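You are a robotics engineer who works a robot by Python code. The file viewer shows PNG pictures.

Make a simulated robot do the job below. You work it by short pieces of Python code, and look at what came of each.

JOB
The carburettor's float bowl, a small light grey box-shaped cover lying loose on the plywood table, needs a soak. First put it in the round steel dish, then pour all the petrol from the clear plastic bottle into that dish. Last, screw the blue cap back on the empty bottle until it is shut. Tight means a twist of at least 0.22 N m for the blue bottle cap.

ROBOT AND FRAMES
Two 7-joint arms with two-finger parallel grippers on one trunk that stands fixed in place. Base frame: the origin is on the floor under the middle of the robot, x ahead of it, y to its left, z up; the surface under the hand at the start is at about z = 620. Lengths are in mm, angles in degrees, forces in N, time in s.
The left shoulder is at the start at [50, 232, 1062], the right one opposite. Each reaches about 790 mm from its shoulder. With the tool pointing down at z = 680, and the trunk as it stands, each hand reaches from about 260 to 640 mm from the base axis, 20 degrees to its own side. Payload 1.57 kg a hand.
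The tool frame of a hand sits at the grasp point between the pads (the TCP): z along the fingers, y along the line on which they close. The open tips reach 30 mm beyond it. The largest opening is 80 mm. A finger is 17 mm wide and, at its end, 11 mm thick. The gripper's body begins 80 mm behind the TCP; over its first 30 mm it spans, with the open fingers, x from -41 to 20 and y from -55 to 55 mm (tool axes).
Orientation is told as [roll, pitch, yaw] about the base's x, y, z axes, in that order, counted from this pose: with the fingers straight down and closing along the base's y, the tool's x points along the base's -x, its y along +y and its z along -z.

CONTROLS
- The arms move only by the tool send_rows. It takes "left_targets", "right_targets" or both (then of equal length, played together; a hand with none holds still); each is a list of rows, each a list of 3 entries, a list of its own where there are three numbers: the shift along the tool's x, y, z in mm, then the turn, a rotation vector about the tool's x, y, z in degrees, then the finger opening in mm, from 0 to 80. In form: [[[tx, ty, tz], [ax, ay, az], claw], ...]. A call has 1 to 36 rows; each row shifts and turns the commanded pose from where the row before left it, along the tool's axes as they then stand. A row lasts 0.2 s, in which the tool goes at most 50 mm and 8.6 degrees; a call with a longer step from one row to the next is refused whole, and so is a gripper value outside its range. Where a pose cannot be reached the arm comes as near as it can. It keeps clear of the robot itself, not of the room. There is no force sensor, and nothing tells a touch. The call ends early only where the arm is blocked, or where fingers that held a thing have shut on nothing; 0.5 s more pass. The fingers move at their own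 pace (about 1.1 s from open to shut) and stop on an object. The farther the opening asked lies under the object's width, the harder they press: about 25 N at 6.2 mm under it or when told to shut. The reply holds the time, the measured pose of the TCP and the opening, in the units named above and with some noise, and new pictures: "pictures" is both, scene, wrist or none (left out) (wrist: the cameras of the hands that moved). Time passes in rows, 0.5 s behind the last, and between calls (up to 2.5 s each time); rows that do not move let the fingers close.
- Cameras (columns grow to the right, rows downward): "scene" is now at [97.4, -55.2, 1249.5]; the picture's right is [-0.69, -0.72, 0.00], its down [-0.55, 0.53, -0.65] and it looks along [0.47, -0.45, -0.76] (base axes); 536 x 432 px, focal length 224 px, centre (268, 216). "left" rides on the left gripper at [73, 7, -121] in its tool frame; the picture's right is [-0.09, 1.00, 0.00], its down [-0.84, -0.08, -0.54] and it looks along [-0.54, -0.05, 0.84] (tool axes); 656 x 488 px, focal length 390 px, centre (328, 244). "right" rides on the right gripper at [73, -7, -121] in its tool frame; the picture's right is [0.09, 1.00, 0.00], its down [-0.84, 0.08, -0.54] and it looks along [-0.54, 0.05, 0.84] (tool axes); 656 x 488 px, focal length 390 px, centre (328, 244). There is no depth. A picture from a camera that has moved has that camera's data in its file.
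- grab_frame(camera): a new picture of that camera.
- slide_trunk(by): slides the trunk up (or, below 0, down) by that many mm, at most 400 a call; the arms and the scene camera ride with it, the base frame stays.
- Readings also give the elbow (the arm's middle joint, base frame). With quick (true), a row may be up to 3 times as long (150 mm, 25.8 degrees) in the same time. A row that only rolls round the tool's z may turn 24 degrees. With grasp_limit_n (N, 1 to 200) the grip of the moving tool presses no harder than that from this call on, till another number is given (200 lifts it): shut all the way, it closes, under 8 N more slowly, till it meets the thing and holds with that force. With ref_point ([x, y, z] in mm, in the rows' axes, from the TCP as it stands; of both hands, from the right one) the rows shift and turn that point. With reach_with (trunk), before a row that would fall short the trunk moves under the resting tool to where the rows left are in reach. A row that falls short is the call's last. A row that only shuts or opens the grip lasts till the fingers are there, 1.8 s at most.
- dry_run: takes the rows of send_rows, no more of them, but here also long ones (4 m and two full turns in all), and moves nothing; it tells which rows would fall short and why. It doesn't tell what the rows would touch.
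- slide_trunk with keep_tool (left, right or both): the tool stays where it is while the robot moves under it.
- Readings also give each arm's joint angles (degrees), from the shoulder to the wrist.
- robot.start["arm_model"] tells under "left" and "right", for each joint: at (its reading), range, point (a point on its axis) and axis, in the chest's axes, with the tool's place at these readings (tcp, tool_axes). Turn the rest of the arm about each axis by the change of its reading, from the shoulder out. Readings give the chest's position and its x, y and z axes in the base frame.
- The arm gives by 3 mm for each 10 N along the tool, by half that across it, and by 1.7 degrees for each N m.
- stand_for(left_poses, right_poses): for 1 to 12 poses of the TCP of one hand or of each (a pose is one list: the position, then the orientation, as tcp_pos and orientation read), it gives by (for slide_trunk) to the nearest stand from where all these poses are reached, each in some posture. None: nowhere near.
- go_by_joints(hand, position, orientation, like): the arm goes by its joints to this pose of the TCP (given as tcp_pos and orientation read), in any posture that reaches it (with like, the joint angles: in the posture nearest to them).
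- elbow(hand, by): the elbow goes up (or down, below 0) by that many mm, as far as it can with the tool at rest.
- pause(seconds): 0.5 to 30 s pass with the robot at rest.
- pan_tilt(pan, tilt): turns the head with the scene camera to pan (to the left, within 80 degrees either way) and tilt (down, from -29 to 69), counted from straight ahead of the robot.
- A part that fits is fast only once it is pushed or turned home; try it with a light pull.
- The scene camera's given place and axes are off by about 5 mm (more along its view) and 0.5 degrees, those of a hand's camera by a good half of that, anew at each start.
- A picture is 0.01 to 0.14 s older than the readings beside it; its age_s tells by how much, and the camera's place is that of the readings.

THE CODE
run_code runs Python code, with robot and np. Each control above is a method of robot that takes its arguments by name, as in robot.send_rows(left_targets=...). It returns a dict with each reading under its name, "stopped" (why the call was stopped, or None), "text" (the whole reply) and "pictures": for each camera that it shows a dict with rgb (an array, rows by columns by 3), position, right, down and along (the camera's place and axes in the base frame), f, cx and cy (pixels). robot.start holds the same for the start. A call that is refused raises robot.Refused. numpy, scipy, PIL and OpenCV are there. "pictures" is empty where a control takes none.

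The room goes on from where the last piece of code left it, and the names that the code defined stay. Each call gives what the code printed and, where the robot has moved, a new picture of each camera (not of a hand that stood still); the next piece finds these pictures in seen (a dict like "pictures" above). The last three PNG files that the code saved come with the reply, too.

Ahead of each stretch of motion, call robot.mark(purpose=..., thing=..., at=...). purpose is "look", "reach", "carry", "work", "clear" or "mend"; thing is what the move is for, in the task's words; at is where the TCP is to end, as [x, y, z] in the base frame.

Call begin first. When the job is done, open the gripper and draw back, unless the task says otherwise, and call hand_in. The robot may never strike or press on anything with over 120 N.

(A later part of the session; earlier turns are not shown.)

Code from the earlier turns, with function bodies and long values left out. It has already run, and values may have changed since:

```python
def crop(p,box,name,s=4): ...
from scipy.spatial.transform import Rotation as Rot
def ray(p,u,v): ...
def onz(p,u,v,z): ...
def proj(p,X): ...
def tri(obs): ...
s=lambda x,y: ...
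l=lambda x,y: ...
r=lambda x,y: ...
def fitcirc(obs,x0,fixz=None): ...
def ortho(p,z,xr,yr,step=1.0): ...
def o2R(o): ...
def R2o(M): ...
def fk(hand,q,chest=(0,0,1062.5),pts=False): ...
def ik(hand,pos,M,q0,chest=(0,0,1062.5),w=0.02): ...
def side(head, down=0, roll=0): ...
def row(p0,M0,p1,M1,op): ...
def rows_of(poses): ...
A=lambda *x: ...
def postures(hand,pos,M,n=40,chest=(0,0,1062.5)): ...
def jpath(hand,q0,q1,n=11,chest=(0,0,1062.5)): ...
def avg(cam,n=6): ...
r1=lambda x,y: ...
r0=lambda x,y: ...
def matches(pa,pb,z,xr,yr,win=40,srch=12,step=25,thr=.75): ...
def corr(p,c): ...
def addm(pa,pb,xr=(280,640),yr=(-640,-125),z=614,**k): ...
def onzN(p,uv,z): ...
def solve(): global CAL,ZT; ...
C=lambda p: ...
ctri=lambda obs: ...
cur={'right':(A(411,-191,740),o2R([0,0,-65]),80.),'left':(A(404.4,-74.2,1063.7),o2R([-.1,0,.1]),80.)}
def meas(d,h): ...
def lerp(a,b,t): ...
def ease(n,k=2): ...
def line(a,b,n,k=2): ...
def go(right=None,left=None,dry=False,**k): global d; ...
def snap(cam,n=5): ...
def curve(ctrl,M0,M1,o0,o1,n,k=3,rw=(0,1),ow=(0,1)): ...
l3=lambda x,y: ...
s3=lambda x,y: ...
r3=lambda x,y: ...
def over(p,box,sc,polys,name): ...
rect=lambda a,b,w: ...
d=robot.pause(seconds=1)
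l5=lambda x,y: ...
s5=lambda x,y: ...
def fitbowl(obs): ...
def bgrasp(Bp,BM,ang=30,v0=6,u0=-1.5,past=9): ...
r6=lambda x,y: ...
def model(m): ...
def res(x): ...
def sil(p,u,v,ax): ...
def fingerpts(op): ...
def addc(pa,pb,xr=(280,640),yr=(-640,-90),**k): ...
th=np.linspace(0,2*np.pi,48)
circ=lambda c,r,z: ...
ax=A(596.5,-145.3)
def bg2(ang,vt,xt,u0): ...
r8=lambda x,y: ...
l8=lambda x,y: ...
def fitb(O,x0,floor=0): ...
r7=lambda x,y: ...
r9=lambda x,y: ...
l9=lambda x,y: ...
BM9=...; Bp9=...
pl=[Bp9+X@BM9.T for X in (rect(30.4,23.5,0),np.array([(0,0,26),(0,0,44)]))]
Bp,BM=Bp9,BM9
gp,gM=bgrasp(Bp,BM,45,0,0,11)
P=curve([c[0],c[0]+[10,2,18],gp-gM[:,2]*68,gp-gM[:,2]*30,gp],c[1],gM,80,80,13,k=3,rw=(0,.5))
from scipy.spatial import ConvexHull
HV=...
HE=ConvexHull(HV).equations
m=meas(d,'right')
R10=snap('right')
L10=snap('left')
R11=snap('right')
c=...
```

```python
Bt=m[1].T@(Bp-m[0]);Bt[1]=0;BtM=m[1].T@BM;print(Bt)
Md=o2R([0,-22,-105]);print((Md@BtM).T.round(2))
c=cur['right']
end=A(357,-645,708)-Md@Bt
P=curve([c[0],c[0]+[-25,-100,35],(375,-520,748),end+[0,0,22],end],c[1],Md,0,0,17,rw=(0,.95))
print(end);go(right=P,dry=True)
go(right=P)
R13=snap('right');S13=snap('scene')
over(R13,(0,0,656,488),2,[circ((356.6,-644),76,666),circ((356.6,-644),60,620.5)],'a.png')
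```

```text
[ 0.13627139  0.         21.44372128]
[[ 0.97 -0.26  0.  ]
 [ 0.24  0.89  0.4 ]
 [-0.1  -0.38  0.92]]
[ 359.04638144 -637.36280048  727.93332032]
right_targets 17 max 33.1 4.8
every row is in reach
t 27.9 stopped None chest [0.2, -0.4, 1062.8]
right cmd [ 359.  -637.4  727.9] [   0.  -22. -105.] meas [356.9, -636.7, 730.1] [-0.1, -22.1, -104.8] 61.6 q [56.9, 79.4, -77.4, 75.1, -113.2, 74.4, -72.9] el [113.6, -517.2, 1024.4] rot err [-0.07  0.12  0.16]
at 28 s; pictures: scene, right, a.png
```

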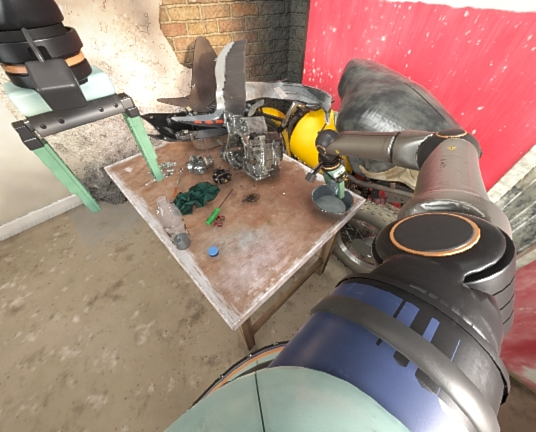

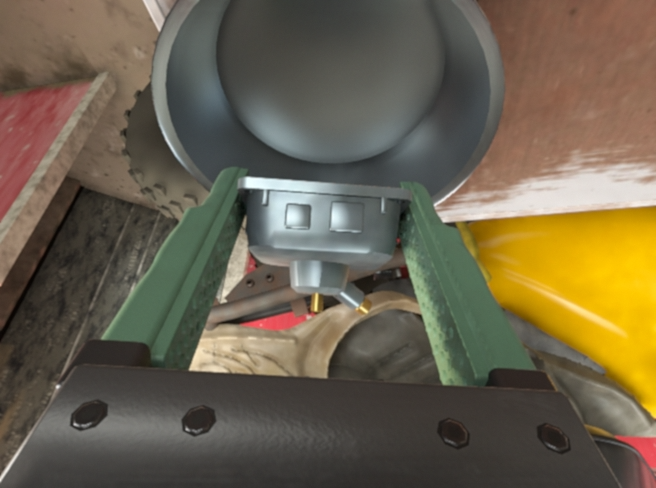

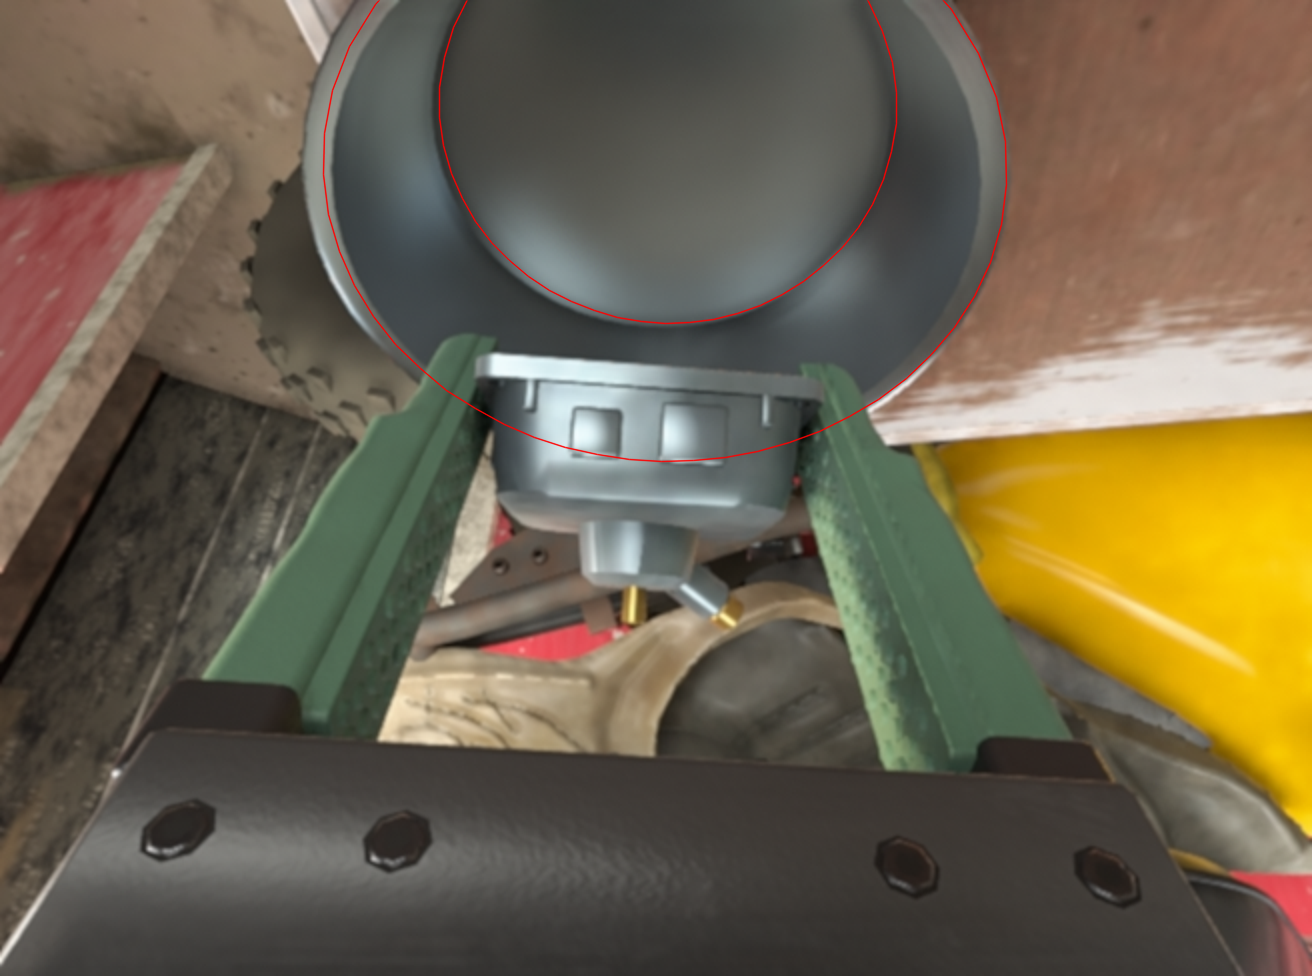

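```python
DISH=A(355,-644)
c=cur['right'];off=meas(d,'right')[0]-c[0]
tgt=np.r_[DISH+13*A(np.cos(np.radians(-105)),np.sin(np.radians(-105))),0]-Md@Bt;tgt[2]=653.7
T=(tgt-off*A(.7,.7,.8),Md,0.)
robot.mark(purpose='carry',thing="carburettor's float bowl",at=tgt.round(0).tolist())
go(right=line(c,T,7,3))
R14=snap('right');crop(R14,(0,0,656,400),'a.png',1)
robot.mark(purpose='clear',thing="carburettor's float bowl",at=(tgt+[5,20,90]).round(0).tolist())
go(right=[(T[0],Md,70.)])
```

```text
t 29.6 stopped None chest [-0.4, 0.5, 1063.5]
right cmd [ 355.2 -649.4  652. ] [   0.  -22. -105.] meas [355.0, -647.5, 655.5] [0.0, -22.1, -104.8] 61.6 q [52.6, 71.6, -84.0, 62.3, -111.1, 62.4, -73.7] el [138.6, -505.6, 996.3] rot err [-0.1   0.03  0.2 ]
t 30.5 stopped None chest [-0.3, 0.4, 1063.4]
right cmd [ 355.2 -649.4  652. ] [   0.  -22. -105.] meas [354.7, -648.0, 654.1] [0.1, -22.3, -105.0] 70.2 q [52.6, 71.7, -84.0, 62.4, -111.3, 62.4, -73.5] el [138.6, -505.6, 996.3] rot err [-0.31 -0.01  0.04]
at 31 s; pictures: scene, right, a.png
```

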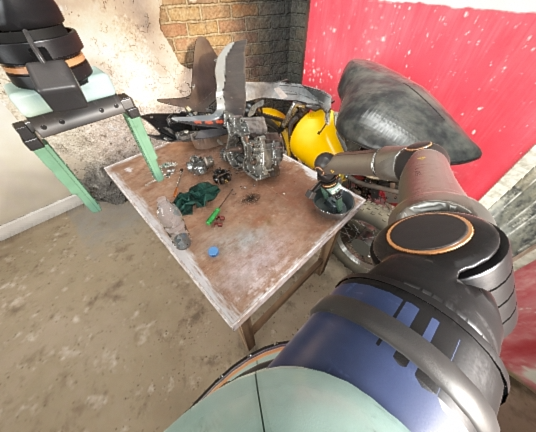

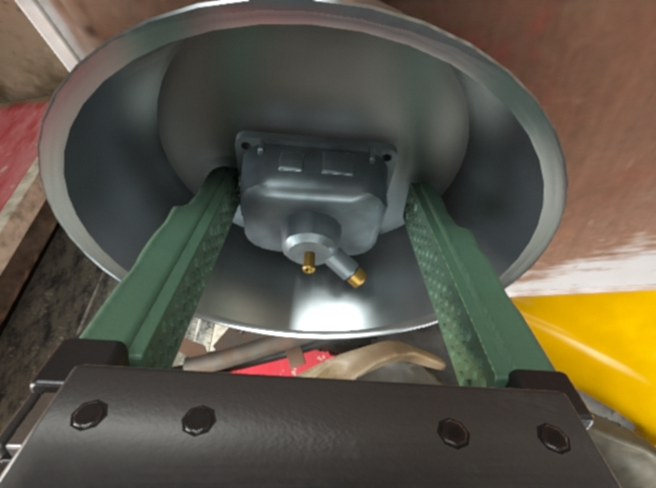

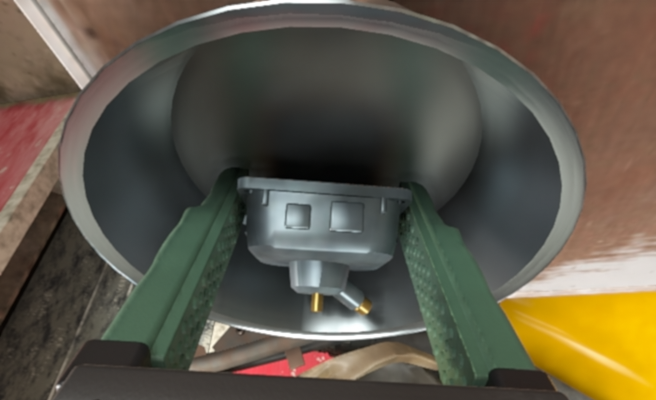

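```python
c=cur['right']
go(right=curve([c[0],c[0]+[0,0,60],c[0]+[12,45,125]],c[1],c[1],70,80,6,k=2,ow=(.6,.7)))
R15=snap('right');S15=snap('scene',10);L15=snap('left')
over(R15,(130,0,530,300),3,[circ(DISH,78,666),circ(DISH,60,621.5)],'a.png')
prof=[(0,27),(12,30.5),(101,31.7),(140,32),(214,13)]
over(L15,(220,110,330,300),6,[circ(ax,r_,ZT+z) for z,r_ in prof]+[circ((498.6,-196.7),16.1,632.8)],'b.png')
qn=d['right_joint angles']
for hd in(10,20):
    Mb=side(hd,10);gb=np.r_[ax,ZT+82]-Mb[:,2]*8;pb=gb-Mb[:,2]*85+[0,0,12]
    q1,e=ik('right',pb,Mb,[30,40,-70,95,-60,-45,-50]);print(hd,pb.round(0),q1.round(0),round(e,2));jpath('right',qn,q1)
```

```text
t 32.2 stopped None chest [0.8, -0.1, 1063.6]
right cmd [ 367.2 -604.4  777. ] [   0.  -22. -105.] meas [365.6, -604.0, 778.7] [0.3, -22.2, -105.4] 79.6 q [63.6, 81.4, -76.7, 84.1, -113.8, 84.4, -68.6] el [108.8, -519.2, 1040.7] rot err [-0.27 -0.22 -0.29]
10 [ 506. -161.  729.] [ 30.  44. -77. 103. -51. -51. -74.] 0.01
0.0 tcp [ 366. -605.  778.] z [-0.1  -0.37 -0.93] cam [ 396. -496.  863.] wr [ 387. -528.  973.] el [ 109. -520. 1038.]
0.1 tcp [ 414. -536.  739.] z [ 0.09 -0.19 -0.98] cam [ 416. -442.  845.] wr [ 396. -496.  945.] el [ 123. -516. 1026.]
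0.2 tcp [ 452. -459.  713.] z [ 0.24  0.02 -0.97] cam [ 429. -389.  833.] wr [ 401. -463.  917.] el [ 136. -510. 1012.]
0.3 tcp [ 479. -381.  701.] z [ 0.37  0.23 -0.9 ] cam [ 436. -338.  828.] wr [ 402. -429.  890.] el [ 147. -503.  996.]
0.4 tcp [ 498. -308.  701.] z [ 0.48  0.41 -0.78] cam [ 438. -293.  828.] wr [ 398. -395.  864.] el [ 156. -495.  980.]
0.5 tcp [ 510. -248.  711.] z [ 0.57  0.54 -0.62] cam [ 437. -256.  831.] wr [ 390. -361.  840.] el [ 163. -485.  962.]
0.6 tcp [ 518. -202.  725.] z [ 0.67  0.59 -0.45] cam [ 434. -228.  836.] wr [ 378. -327.  819.] el [ 168. -475.  944.]
0.7 tcp [ 523. -173.  737.] z [ 0.76  0.57 -0.3 ] cam [ 430. -207.  838.] wr [ 363. -293.  800.] el [ 171. -464.  926.]
0.8 tcp [ 524. -158.  744.] z [ 0.85  0.48 -0.2 ] cam [ 423. -194.  837.] wr [ 345. -260.  785.] el [ 172. -452.  907.]
0.9 tcp [ 519. -156.  741.] z [ 0.93  0.34 -0.15] cam [ 414. -185.  831.] wr [ 325. -228.  773.] el [ 170. -439.  889.]
1.0 tcp [ 506. -161.  729.] z [ 0.97  0.17 -0.17] cam [ 401. -180.  821.] wr [ 303. -197.  765.] el [ 166. -424.  871.]
20 [ 510. -177.  729.] [ 32.  51. -77. 101. -60. -36. -63.] 0.01
0.0 tcp [ 366. -605.  778.] z [-0.1  -0.37 -0.93] cam [ 396. -496.  863.] wr [ 387. -528.  973.] el [ 109. -520. 1038.]
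0.1 tcp [ 408. -547.  743.] z [ 0.06 -0.22 -0.97] cam [ 414. -450.  846.] wr [ 394. -501.  947.] el [ 120. -517. 1028.]
0.2 tcp [ 441. -482.  716.] z [ 0.21 -0.04 -0.98] cam [ 426. -405.  834.] wr [ 398. -473.  922.] el [ 131. -512. 1016.]
0.3 tcp [ 467. -415.  700.] z [ 0.33  0.15 -0.93] cam [ 434. -361.  827.] wr [ 398. -445.  896.] el [ 140. -507. 1003.]
0.4 tcp [ 485. -350.  694.] z [ 0.43  0.32 -0.85] cam [ 438. -321.  824.] wr [ 395. -417.  872.] el [ 148. -500.  988.]
0.5 tcp [ 498. -292.  697.] z [ 0.52  0.45 -0.72] cam [ 438. -287.  825.] wr [ 389. -388.  849.] el [ 154. -494.  974.]
0.6 tcp [ 507. -245.  706.] z [ 0.61  0.54 -0.58] cam [ 437. -260.  828.] wr [ 379. -359.  828.] el [ 159. -486.  958.]
0.7 tcp [ 512. -210.  717.] z [ 0.69  0.57 -0.44] cam [ 433. -239.  830.] wr [ 367. -331.  809.] el [ 161. -478.  942.]
0.8 tcp [ 516. -188.  726.] z [ 0.78  0.54 -0.31] cam [ 428. -226.  831.] wr [ 352. -302.  791.] el [ 163. -468.  926.]
0.9 tcp [ 515. -178.  731.] z [ 0.86  0.46 -0.22] cam [ 421. -217.  828.] wr [ 335. -274.  777.] el [ 162. -459.  910.]
1.0 tcp [ 510. -177.  729.] z [ 0.93  0.34 -0.17] cam [ 410. -213.  822.] wr [ 316. -247.  765.] el [ 159. -448.  894.]
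at 32 s; pictures: scene, right, a.png, b.png
```

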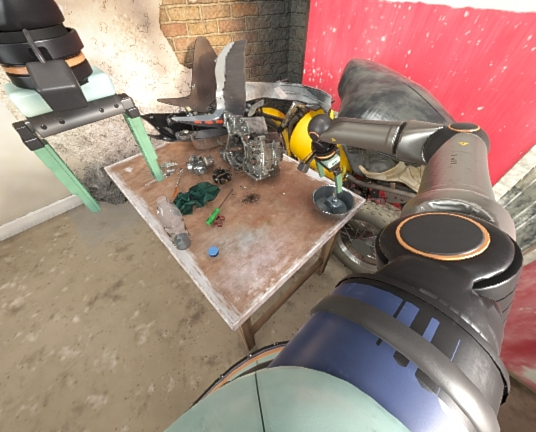

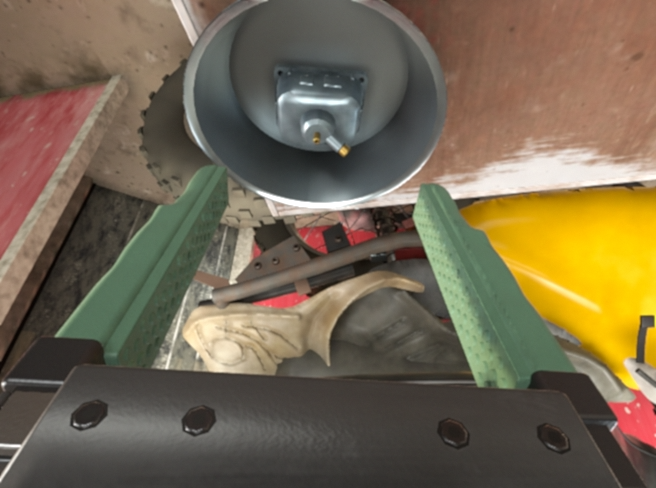

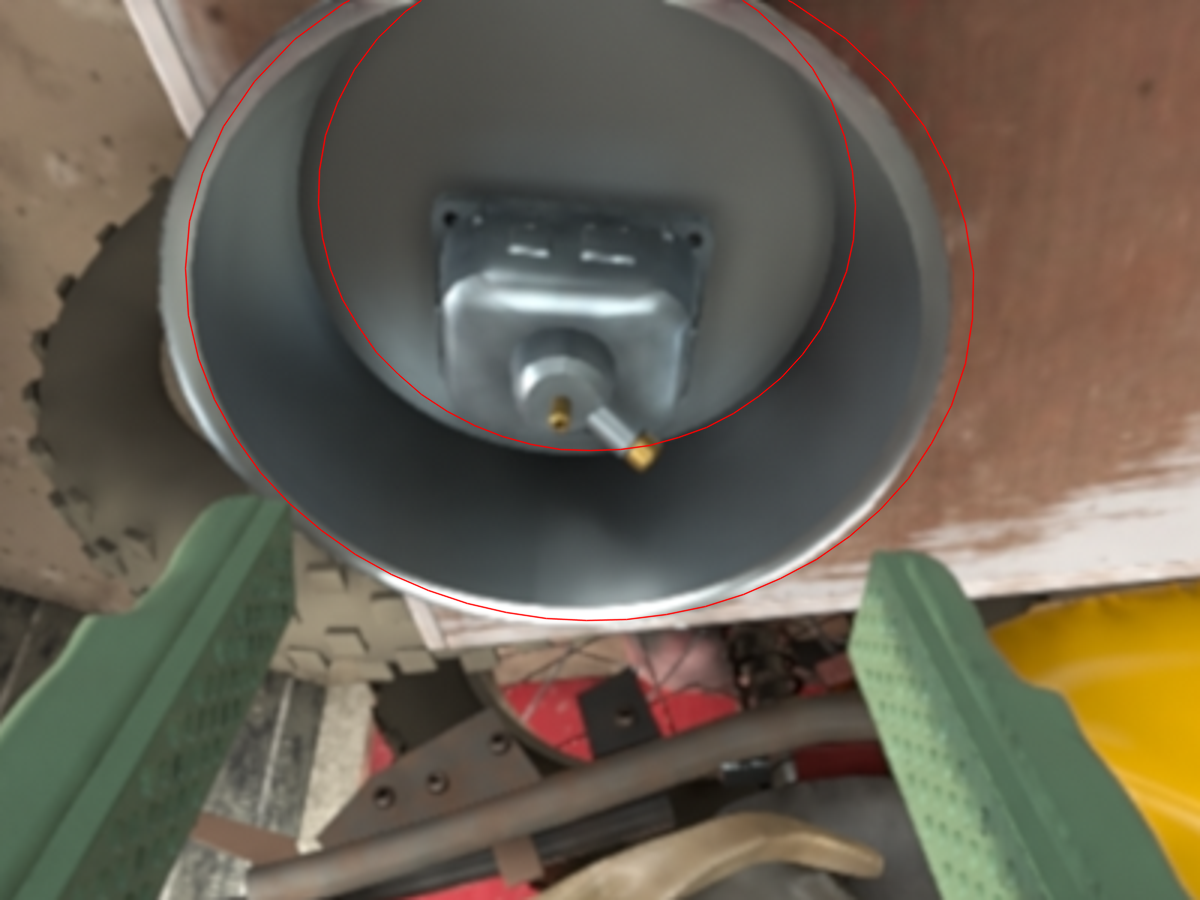

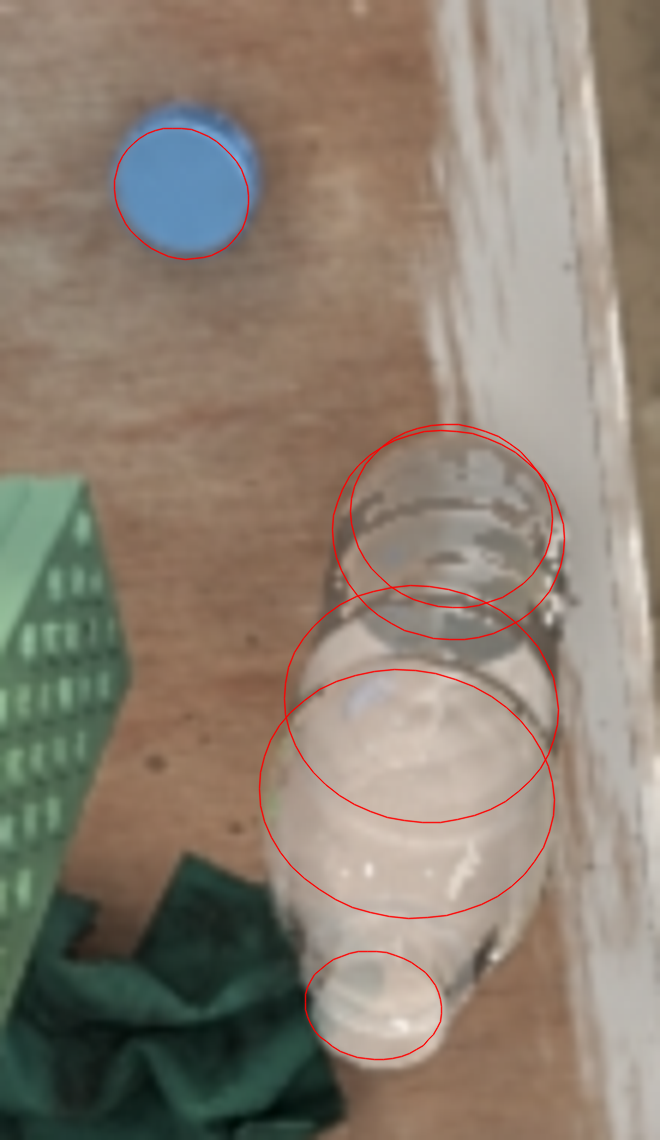

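```python
DISH=A(350,-642);ax=A(597.5,-144.7)
Mb=side(15,10);gb=np.r_[ax,ZT+80]-Mb[:,2]*8;pb=gb-Mb[:,2]*110+[0,0,6]
q1,e=ik('right',pb,Mb,[30,40,-70,95,-60,-45,-50]);print(pb,q1.round(0))
cl=[]
for t in np.linspace(0,1,41):
    p,M=fk('right',np.array(qn)+(q1-qn)*t);X=p+fingerpts(80)@M.T
    cl.append((np.linalg.norm(X[:,:2]-ax,axis=1).min()-32,X[:,2].min()))
print(np.min(cl,0))
assert np.min(cl,0)[0]>25 and np.min(cl,0)[1]>645
robot.mark(purpose='reach',thing='clear plastic bottle',at=gb.round(0).tolist())
d=robot.go_by_joints(hand='right',position=pb.tolist(),orientation=R2o(Mb).tolist(),like=q1.tolist());print(d['text'])
cur['right']=(pb,Mb,80.)
R16=snap('right')
over(R16,(0,0,656,488),2,[circ(ax,r_,ZT+z) for z,r_ in prof],'a.png')
```

```text
[ 485.25235338 -174.77666626  724.94496187] [ 28.  50. -77. 106. -57. -46. -68.]
[ 33.14619557 643.70362986]
Traceback (most recent call last):
  File "code36", line 10, in <module>
    assert np.min(cl,0)[0]>25 and np.min(cl,0)[1]>645
           ^^^^^^^^^^^^^^^^^^^^^^^^^^^^^^^^^^^^^^^^^^
AssertionError
at 32 s; pictures: none, as the robot has not moved
```

```python
pb=gb-Mb[:,2]*110+[0,0,31]
q1,e=ik('right',pb,Mb,[30,40,-70,95,-60,-45,-50]);print(pb,q1.round(0))
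cl=[]
for t in np.linspace(0,1,41):
    p,M=fk('right',np.array(qn)+(q1-qn)*t);X=p+fingerpts(80)@M.T
    cl.append((np.linalg.norm(X[:,:2]-ax,axis=1).min()-32,X[:,2].min()))
print(np.min(cl,0))
assert np.min(cl,0)[0]>25 and np.min(cl,0)[1]>645
robot.mark(purpose='reach',thing='clear plastic bottle',at=gb.round(0).tolist())
d=robot.go_by_joints(hand='right',position=pb.tolist(),orientation=R2o(Mb).tolist(),like=q1.tolist());print(d['text'])
cur['right']=(pb,Mb,80.)
R16=snap('right')
over(R16,(0,0,656,488),2,[circ(ax,r_,ZT+z) for z,r_ in prof],'a.png')
```

```text
[ 485.25235338 -174.77666626  749.94496187] [ 30.  53. -77. 111. -52. -47. -72.]
[ 30.96512591 655.33172234]
clock: 35.5
left_tcp_pos: [402.8, -74.2, 1062.0]
left_orientation: [-0.1, 0.0, 0.1]
left_opening: 79.9
left_joint angles: [117.0, -5.5, -84.1, 63.6, -66.7, 104.1, -106.4]
left_elbow: [307.0, 183.2, 1196.7]
right_tcp_pos: [484.4, -174.1, 749.4]
right_orientation: [0.7, 80.1, -164.4]
right_opening: 79.6
right_joint angles: [28.8, 52.6, -75.6, 110.7, -52.3, -46.0, -72.7]
right_elbow: [149.7, -452.9, 893.6]
trunk travel left (down, up): [-231.0, 212.0]
chest position: [0.4, -0.2, 1062.1]
chest axes: [[1.0, 0.0, 0.0], [0.0, 1.0, 0.0], [0.0, 0.0, 1.0]]
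head pan, tilt: [-43.9, 49.7]
at 35 s; pictures: scene, right, a.png
```

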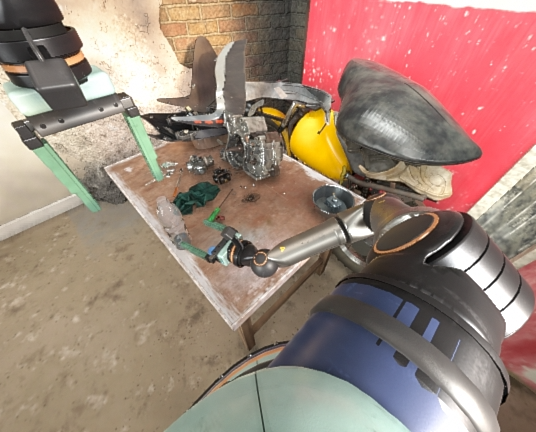

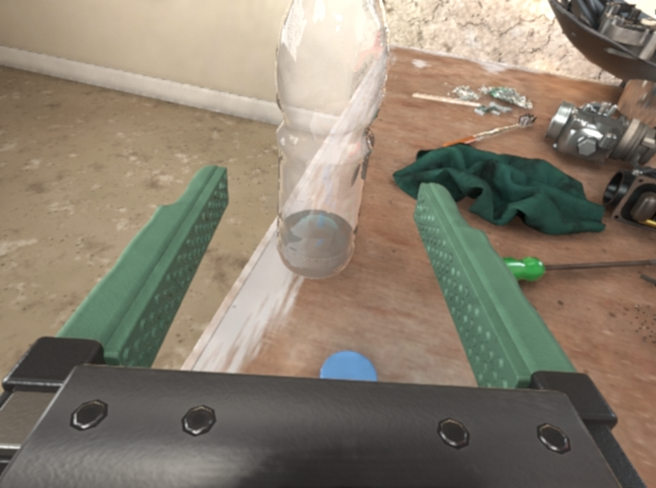

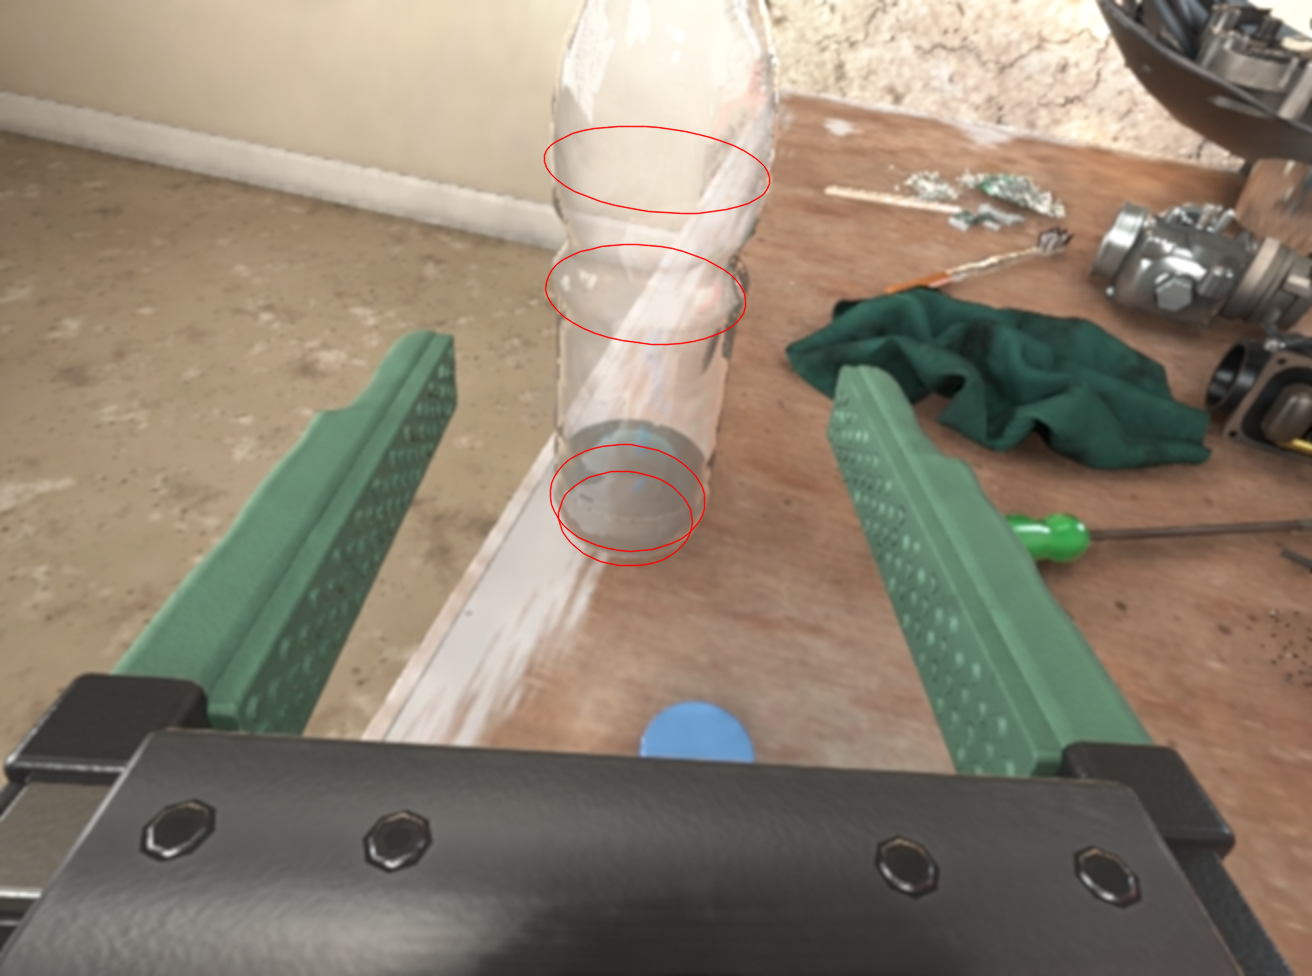

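```python
ax=A(598.5,-146.2);gb=np.r_[ax,ZT+80]-Mb[:,2]*8
hv=lambda h:A(np.cos(np.radians(h)),np.sin(np.radians(h)),0)
LIP=Mb.T@(np.r_[ax,ZT+215]+12*hv(15-90)-gb);BASE=Mb.T@(np.r_[ax,ZT]-gb);UP=Mb.T@A(0,0,1)
def pourpose(th_,z,back=35,h=-15,op=0.):
    M=Rot.from_rotvec(hv(h)*np.radians(th_)).as_matrix()@side(h,10)
    return (np.r_[DISH,z]+back*hv(h+90)-M@LIP,M,op)
seq=[(gb,Mb,80.),(gb+[0,0,50],Mb,80.)]+[pourpose(t,z,op=80.) for t,z in[(70,742),(90,698),(105,690),(120,686),(135,686),(150,686)]]
go(right=seq,dry=True)
q=d['right_joint angles']
for p,M,o in seq:
    q,e=ik('right',p,M,q);PP=fk('right',q,pts=True)[2];print(p.round(0),q.round(0),round(e,1),'el',PP[3].round(0),'wr',PP[5].round(0),'cam',(p+M@A(85,-7,-125)).round(0),'base',(p+M@BASE).round(0))
```

```text
right_targets 8 max 393.5 75.4
every row is in reach
[ 591. -148.  700.] [ 37.  34. -75.  79. -58. -34. -62.] 0.0 el [ 207. -381.  862.] wr [ 391. -202.  736.] cam [ 484. -170.  805.] base [ 598. -146.  618.]
[ 591. -148.  750.] [ 42.  39. -77.  89. -45. -37. -73.] 0.0 el [ 214. -403.  886.] wr [ 391. -202.  786.] cam [ 484. -170.  855.] base [ 598. -146.  668.]
[ 385. -481.  708.] [ 20.  77. -89.  92. -78. -69.  52.] 0.0 el [  79. -515.  983.] wr [ 176. -460.  720.] cam [ 255. -546.  750.] base [ 412. -409.  680.]
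[ 386. -477.  710.] [ 19.  75. -89.  90. -80. -72.  73.] 0.0 el [  81. -512.  974.] wr [ 177. -459.  710.] cam [ 254. -551.  717.] base [ 415. -401.  710.]
[ 384. -484.  736.] [ 19.  79. -88.  93. -80. -74.  88.] 0.0 el [  76. -517.  989.] wr [ 175. -465.  727.] cam [ 253. -557.  716.] base [ 412. -411.  757.]
[ 380. -500.  763.] [ 19.  83. -88.  95. -80. -76. 104.] 0.0 el [  69. -522. 1008.] wr [ 172. -477.  745.] cam [ 251. -564.  717.] base [ 406. -434.  804.]
[ 374. -523.  789.] [ 19.  87. -87.  97. -80. -77. 121.] 0.0 el [  63. -525. 1027.] wr [ 167. -495.  763.] cam [ 248. -572.  719.] base [ 396. -470.  847.]
[ 366. -552.  808.] [ 19.  90. -87.  96. -79. -79. 140.] 0.0 el [  58. -526. 1042.] wr [ 162. -516.  776.] cam [ 246. -580.  720.] base [ 384. -514.  878.]
at 35 s; pictures: scene
```

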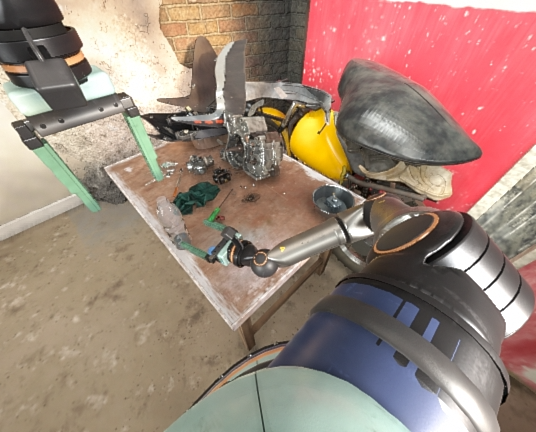

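```python
print('red panel corner',ctri([(R13,107,72),(R15,121,76)]))
c=cur['right']
P=curve([c[0],gb-Mb[:,2]*55,gb],Mb,Mb,80,80,7,k=3)
go(right=P+[(gb,Mb,0.)],grasp_limit_n=15)
R17=snap('right');L17=snap('left')
over(L17,(200,130,350,320),5,[circ(ax,r_,ZT+z) for z,r_ in prof[-2:]],'a.png')
```

```text
red panel corner (array([-165.3, -885.5,   84.3]), [[-0.0, 0.5], [-0.0, -0.4]])
t 38.4 stopped None chest [0.4, -0.2, 1062.1]
right cmd [ 590.9 -148.2  699.8] [  -0.   80. -165.] meas [590.9, -147.8, 699.8] [-1.2, 80.0, -166.0] 58.6 q [35.8, 33.7, -73.1, 78.7, -59.2, -32.9, -62.9] el [204.2, -381.7, 858.7] rot err [0.2  0.05 0.18]
at 38 s; pictures: scene, right, a.png
```

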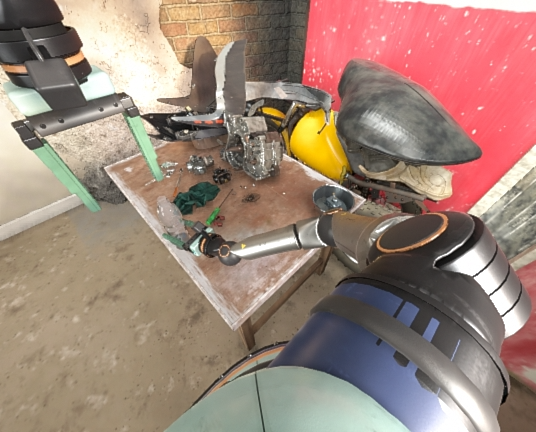

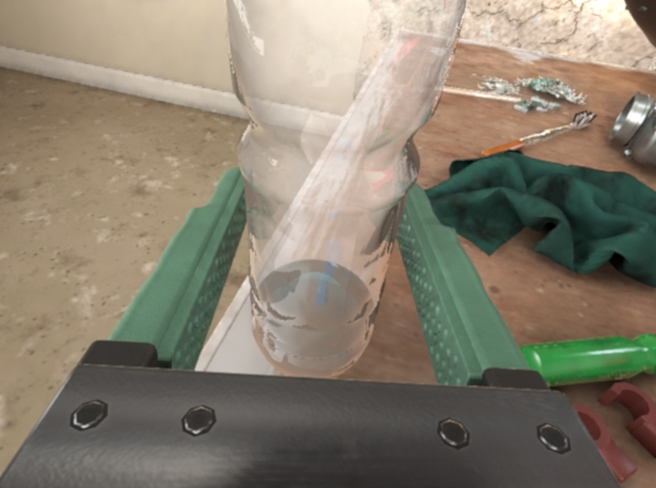

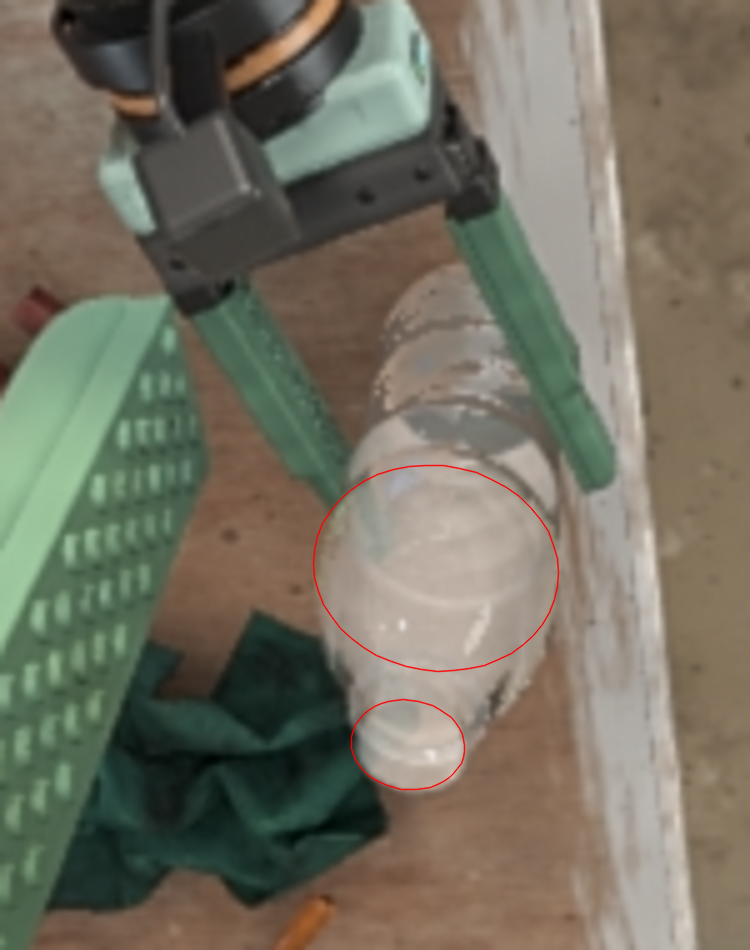

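```python
def pourpose(th_,z,back=35,h=-28,op=0.):
    M=Rot.from_rotvec(hv(h)*np.radians(th_)).as_matrix()@side(h,10)
    return (np.r_[DISH,z]+back*hv(68)-M@LIP,M,op)
c=cur['right'];T=pourpose(60,775,52);print(T[0],T[0]+T[1]@BASE)
P=curve([c[0],c[0]+[0,0,55],(490,-320,775),T[0]+[10,35,22],T[0]],c[1],T[1],0,0,20,k=4,rw=(.2,1))
print([round((p+M@BASE)[2]-30*np.sqrt(max(0,1-(M@UP)[2]**2))) for p,M,o in P])
go(right=P+[pourpose(t,z) for t,z in[(90,698),(120,686),(150,686)]],dry=True)
robot.mark(purpose='carry',thing='clear plastic bottle',at=T[0].round(0).tolist())
go(right=P)
R18=snap('right');S18=snap('scene',10);L18=snap('left')
def bcirc(pose,zb,r_):
    p,M=pose[:2];e1=A(0,1,0);e2=np.cross(UP,e1)
    return p+(BASE+UP*zb+r_*(np.outer(np.cos(th),e1)+np.outer(np.sin(th),e2)))@M.T
m=meas(d,'right');bl=lambda m:[bcirc(m,z,r_) for z,r_ in[(12,30.5),(215,13)]]+[circ(DISH,78,666)]
over(S18,(220,140,400,290),6,bl(m),'a.png');over(L18,(0,0,250,250),3,bl(m)[:1],'b.png')
```

```text
[ 419.66282653 -482.62385661  718.58689756] [ 459.70984668 -424.0879192   677.89230485]
[624, 634, 648, 662, 673, 678, 680, 681, 682, 683, 682, 681, 679, 675, 671, 666, 661, 657, 654, 652]
right_targets 23 max 69.4 30.0
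every row is in reach
t 42.7 stopped None chest [0.5, -0.3, 1062.3]
right cmd [ 419.7 -482.6  718.6] [-84.3  29.5  73.5] meas [420.0, -481.8, 717.4] [-84.4, 29.5, 73.3] 58.1 q [3.0, 72.0, -59.2, 98.0, -61.8, -63.7, 22.2] el [67.5, -507.6, 953.1] rot err [-0.03 -0.1  -0.15]
at 43 s; pictures: scene, right, a.png, b.png
```

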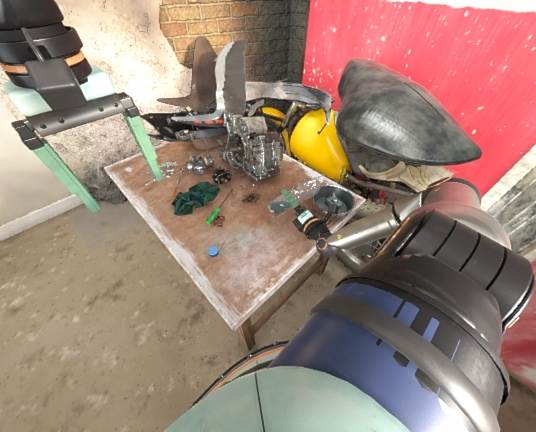

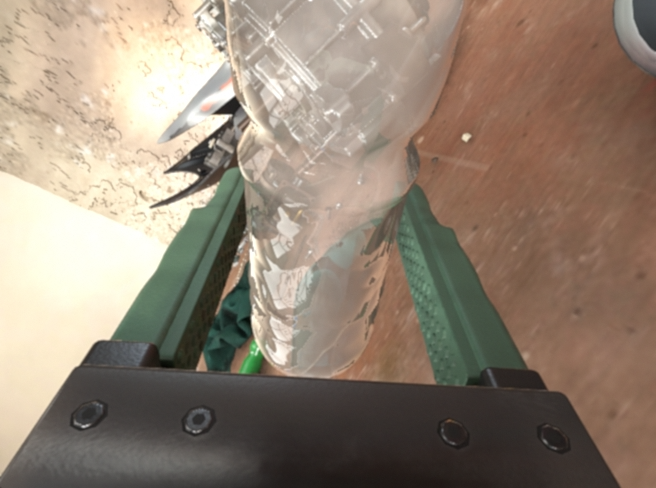

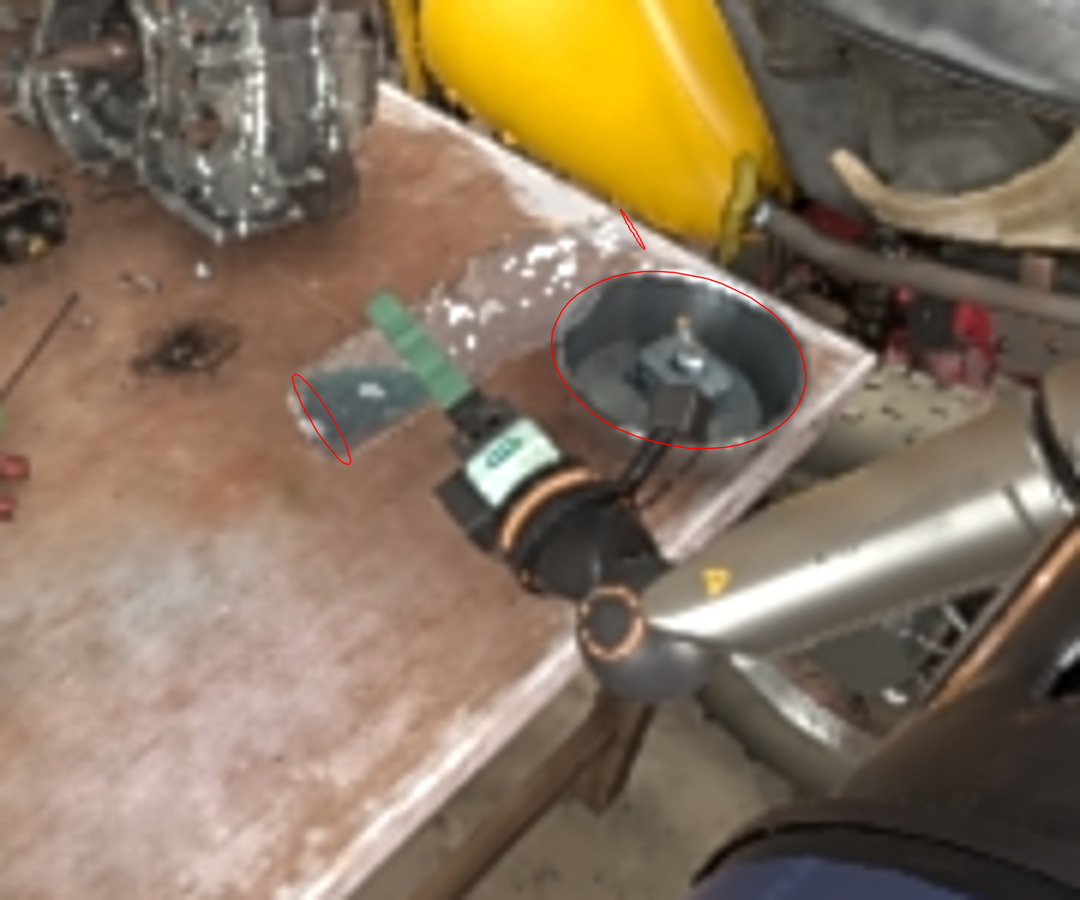

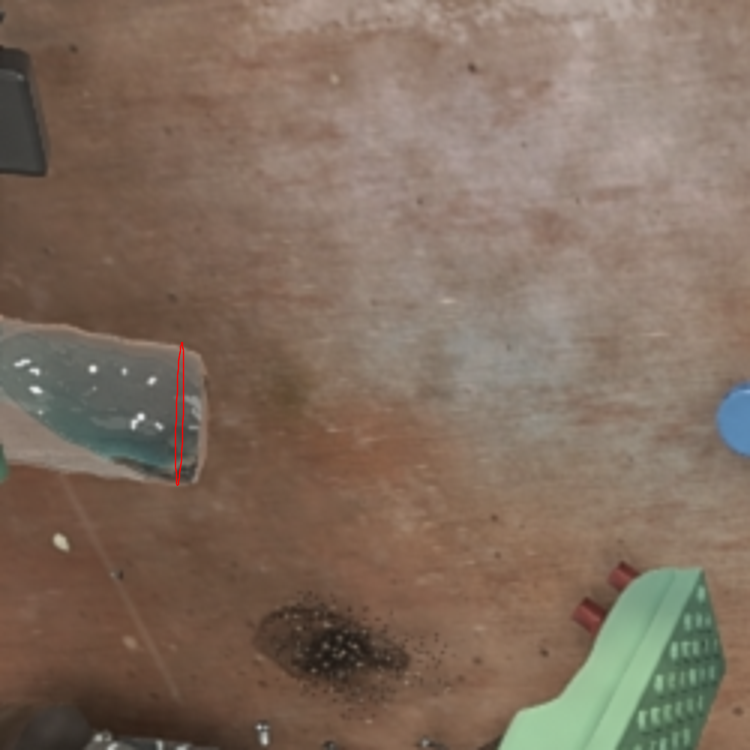

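```python
steps=[2,4,5,5,4,3,3]+[2]*17+[3,4,4,4,4,3,2,1]
angs=60+np.cumsum(steps);print(angs[-1],len(angs))
zf=lambda t:np.interp(t,[60,70,80,90,100,120,150],[775,744,718,700,692,687,686])
bf=lambda t:np.interp(t,[60,85,150],[52,36,30])
P=[pourpose(t,zf(t),bf(t)) for t in angs]
rim=np.vstack([circ(DISH,75,667)]);thf=np.linspace(0,2*np.pi,300);rim=np.stack([DISH[0]+77*np.cos(thf),DISH[1]+77*np.sin(thf),667+0*thf],1)
pr=lambda z:np.interp(z,[0,10,100,150,175,194,200,216],[27,31,32,32,27,17.5,16.5,14])
from scipy.spatial.distance import cdist
print([round(cdist(np.vstack([bcirc(p,z,pr(z)) for z in range(100,216,4)]),rim).min()) for p in P])
print([round(cdist([p[0]+p[1]@A(79,-7,-131)],rim).min()) for p in P])
go(right=P,dry=True)
robot.mark(purpose='work',thing='pour the petrol from the clear plastic bottle into the round steel dish',at=P[-1][0].round(0).tolist())
go(right=P)
R19=snap('right');S19=snap('scene',10)
m=meas(d,'right');crop(S19,(250,130,390,250),'a.png',8)
```

```text
145 32
[57, 50, 41, 34, 27, 24, 21, 19, 17, 17, 17, 17, 17, 17, 18, 19, 20, 21, 22, 23, 24, 25, 26, 27, 29, 32, 35, 37, 40, 42, 43, 44]
[130, 121, 111, 102, 95, 92, 89, 87, 85, 84, 84, 83, 82, 82, 82, 81, 81, 81, 81, 81, 81, 80, 80, 80, 80, 80, 80, 79, 79, 79, 79, 78]
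right_targets 32 max 9.6 5.0
every row is in reach
t 49.4 stopped None chest [0.4, -0.2, 1062.3]
right cmd [ 385.8 -551.1  802.5] [-103.9  -53.8   79.1] meas [385.3, -551.3, 801.7] [-103.7, -53.8, 78.9] 57.9 q [-9.2, 84.9, -52.0, 100.3, -66.2, -76.8, 119.7] el [54.1, -524.4, 1019.3] rot err [ 0.05  0.13 -0.  ]
at 50 s; pictures: scene, right, a.png
```

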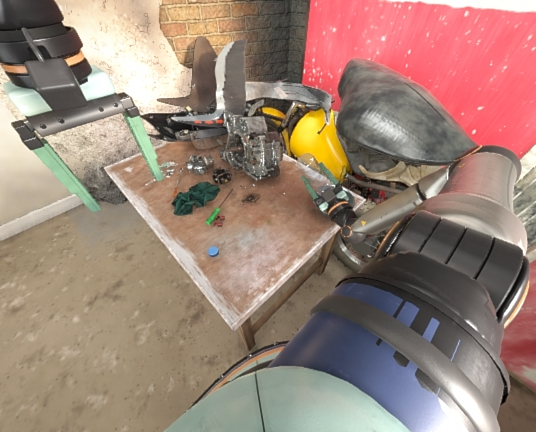

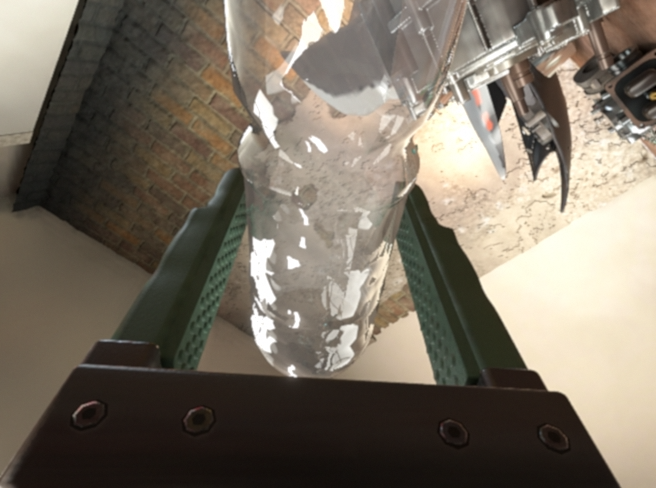

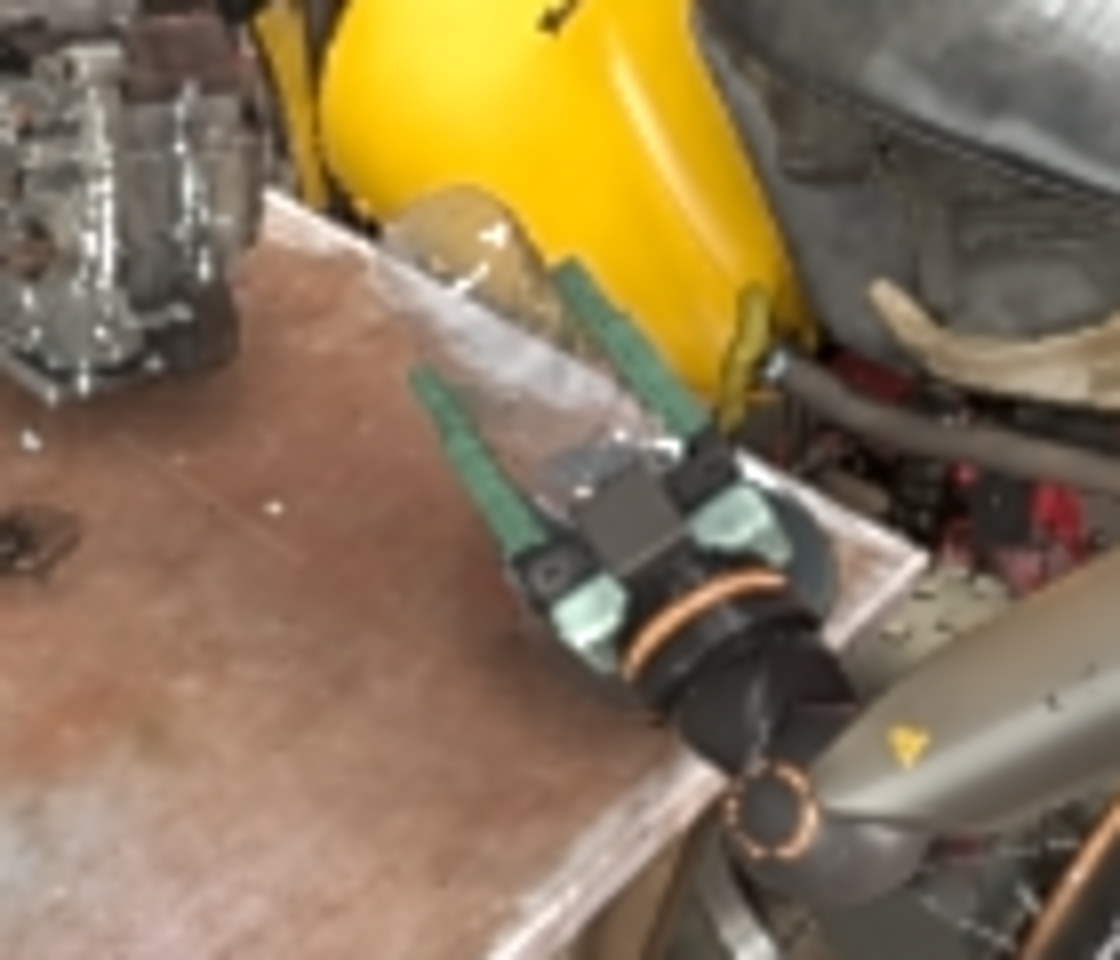

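```python
robot.pause(seconds=3)
angs=145-np.cumsum([3,6,8,8,8,8,8,8,8,8,7,5])
P=[pourpose(t,zf(t)+np.interp(t,[60,100,145],[5,10,0]),bf(t)) for t in angs];print(angs[-1])
go(right=P)
R20=snap('right');S20=snap('scene',10);L20=snap('left')
crop(S20,(220,140,400,290),'a.png',6);crop(L20,(0,0,250,250),'b.png',3)
```

```text
60
t 58.7 stopped None chest [0.4, -0.2, 1062.2]
right cmd [ 419.7 -482.6  723.6] [-84.3  29.5  73.5] meas [420.9, -482.2, 724.4] [-84.4, 29.3, 73.6] 57.9 q [2.2, 73.0, -58.2, 99.0, -61.9, -63.3, 22.3] el [64.6, -512.3, 960.6] rot err [ 0.16 -0.16  0.15]
at 60 s; pictures: scene, right, a.png, b.png
```

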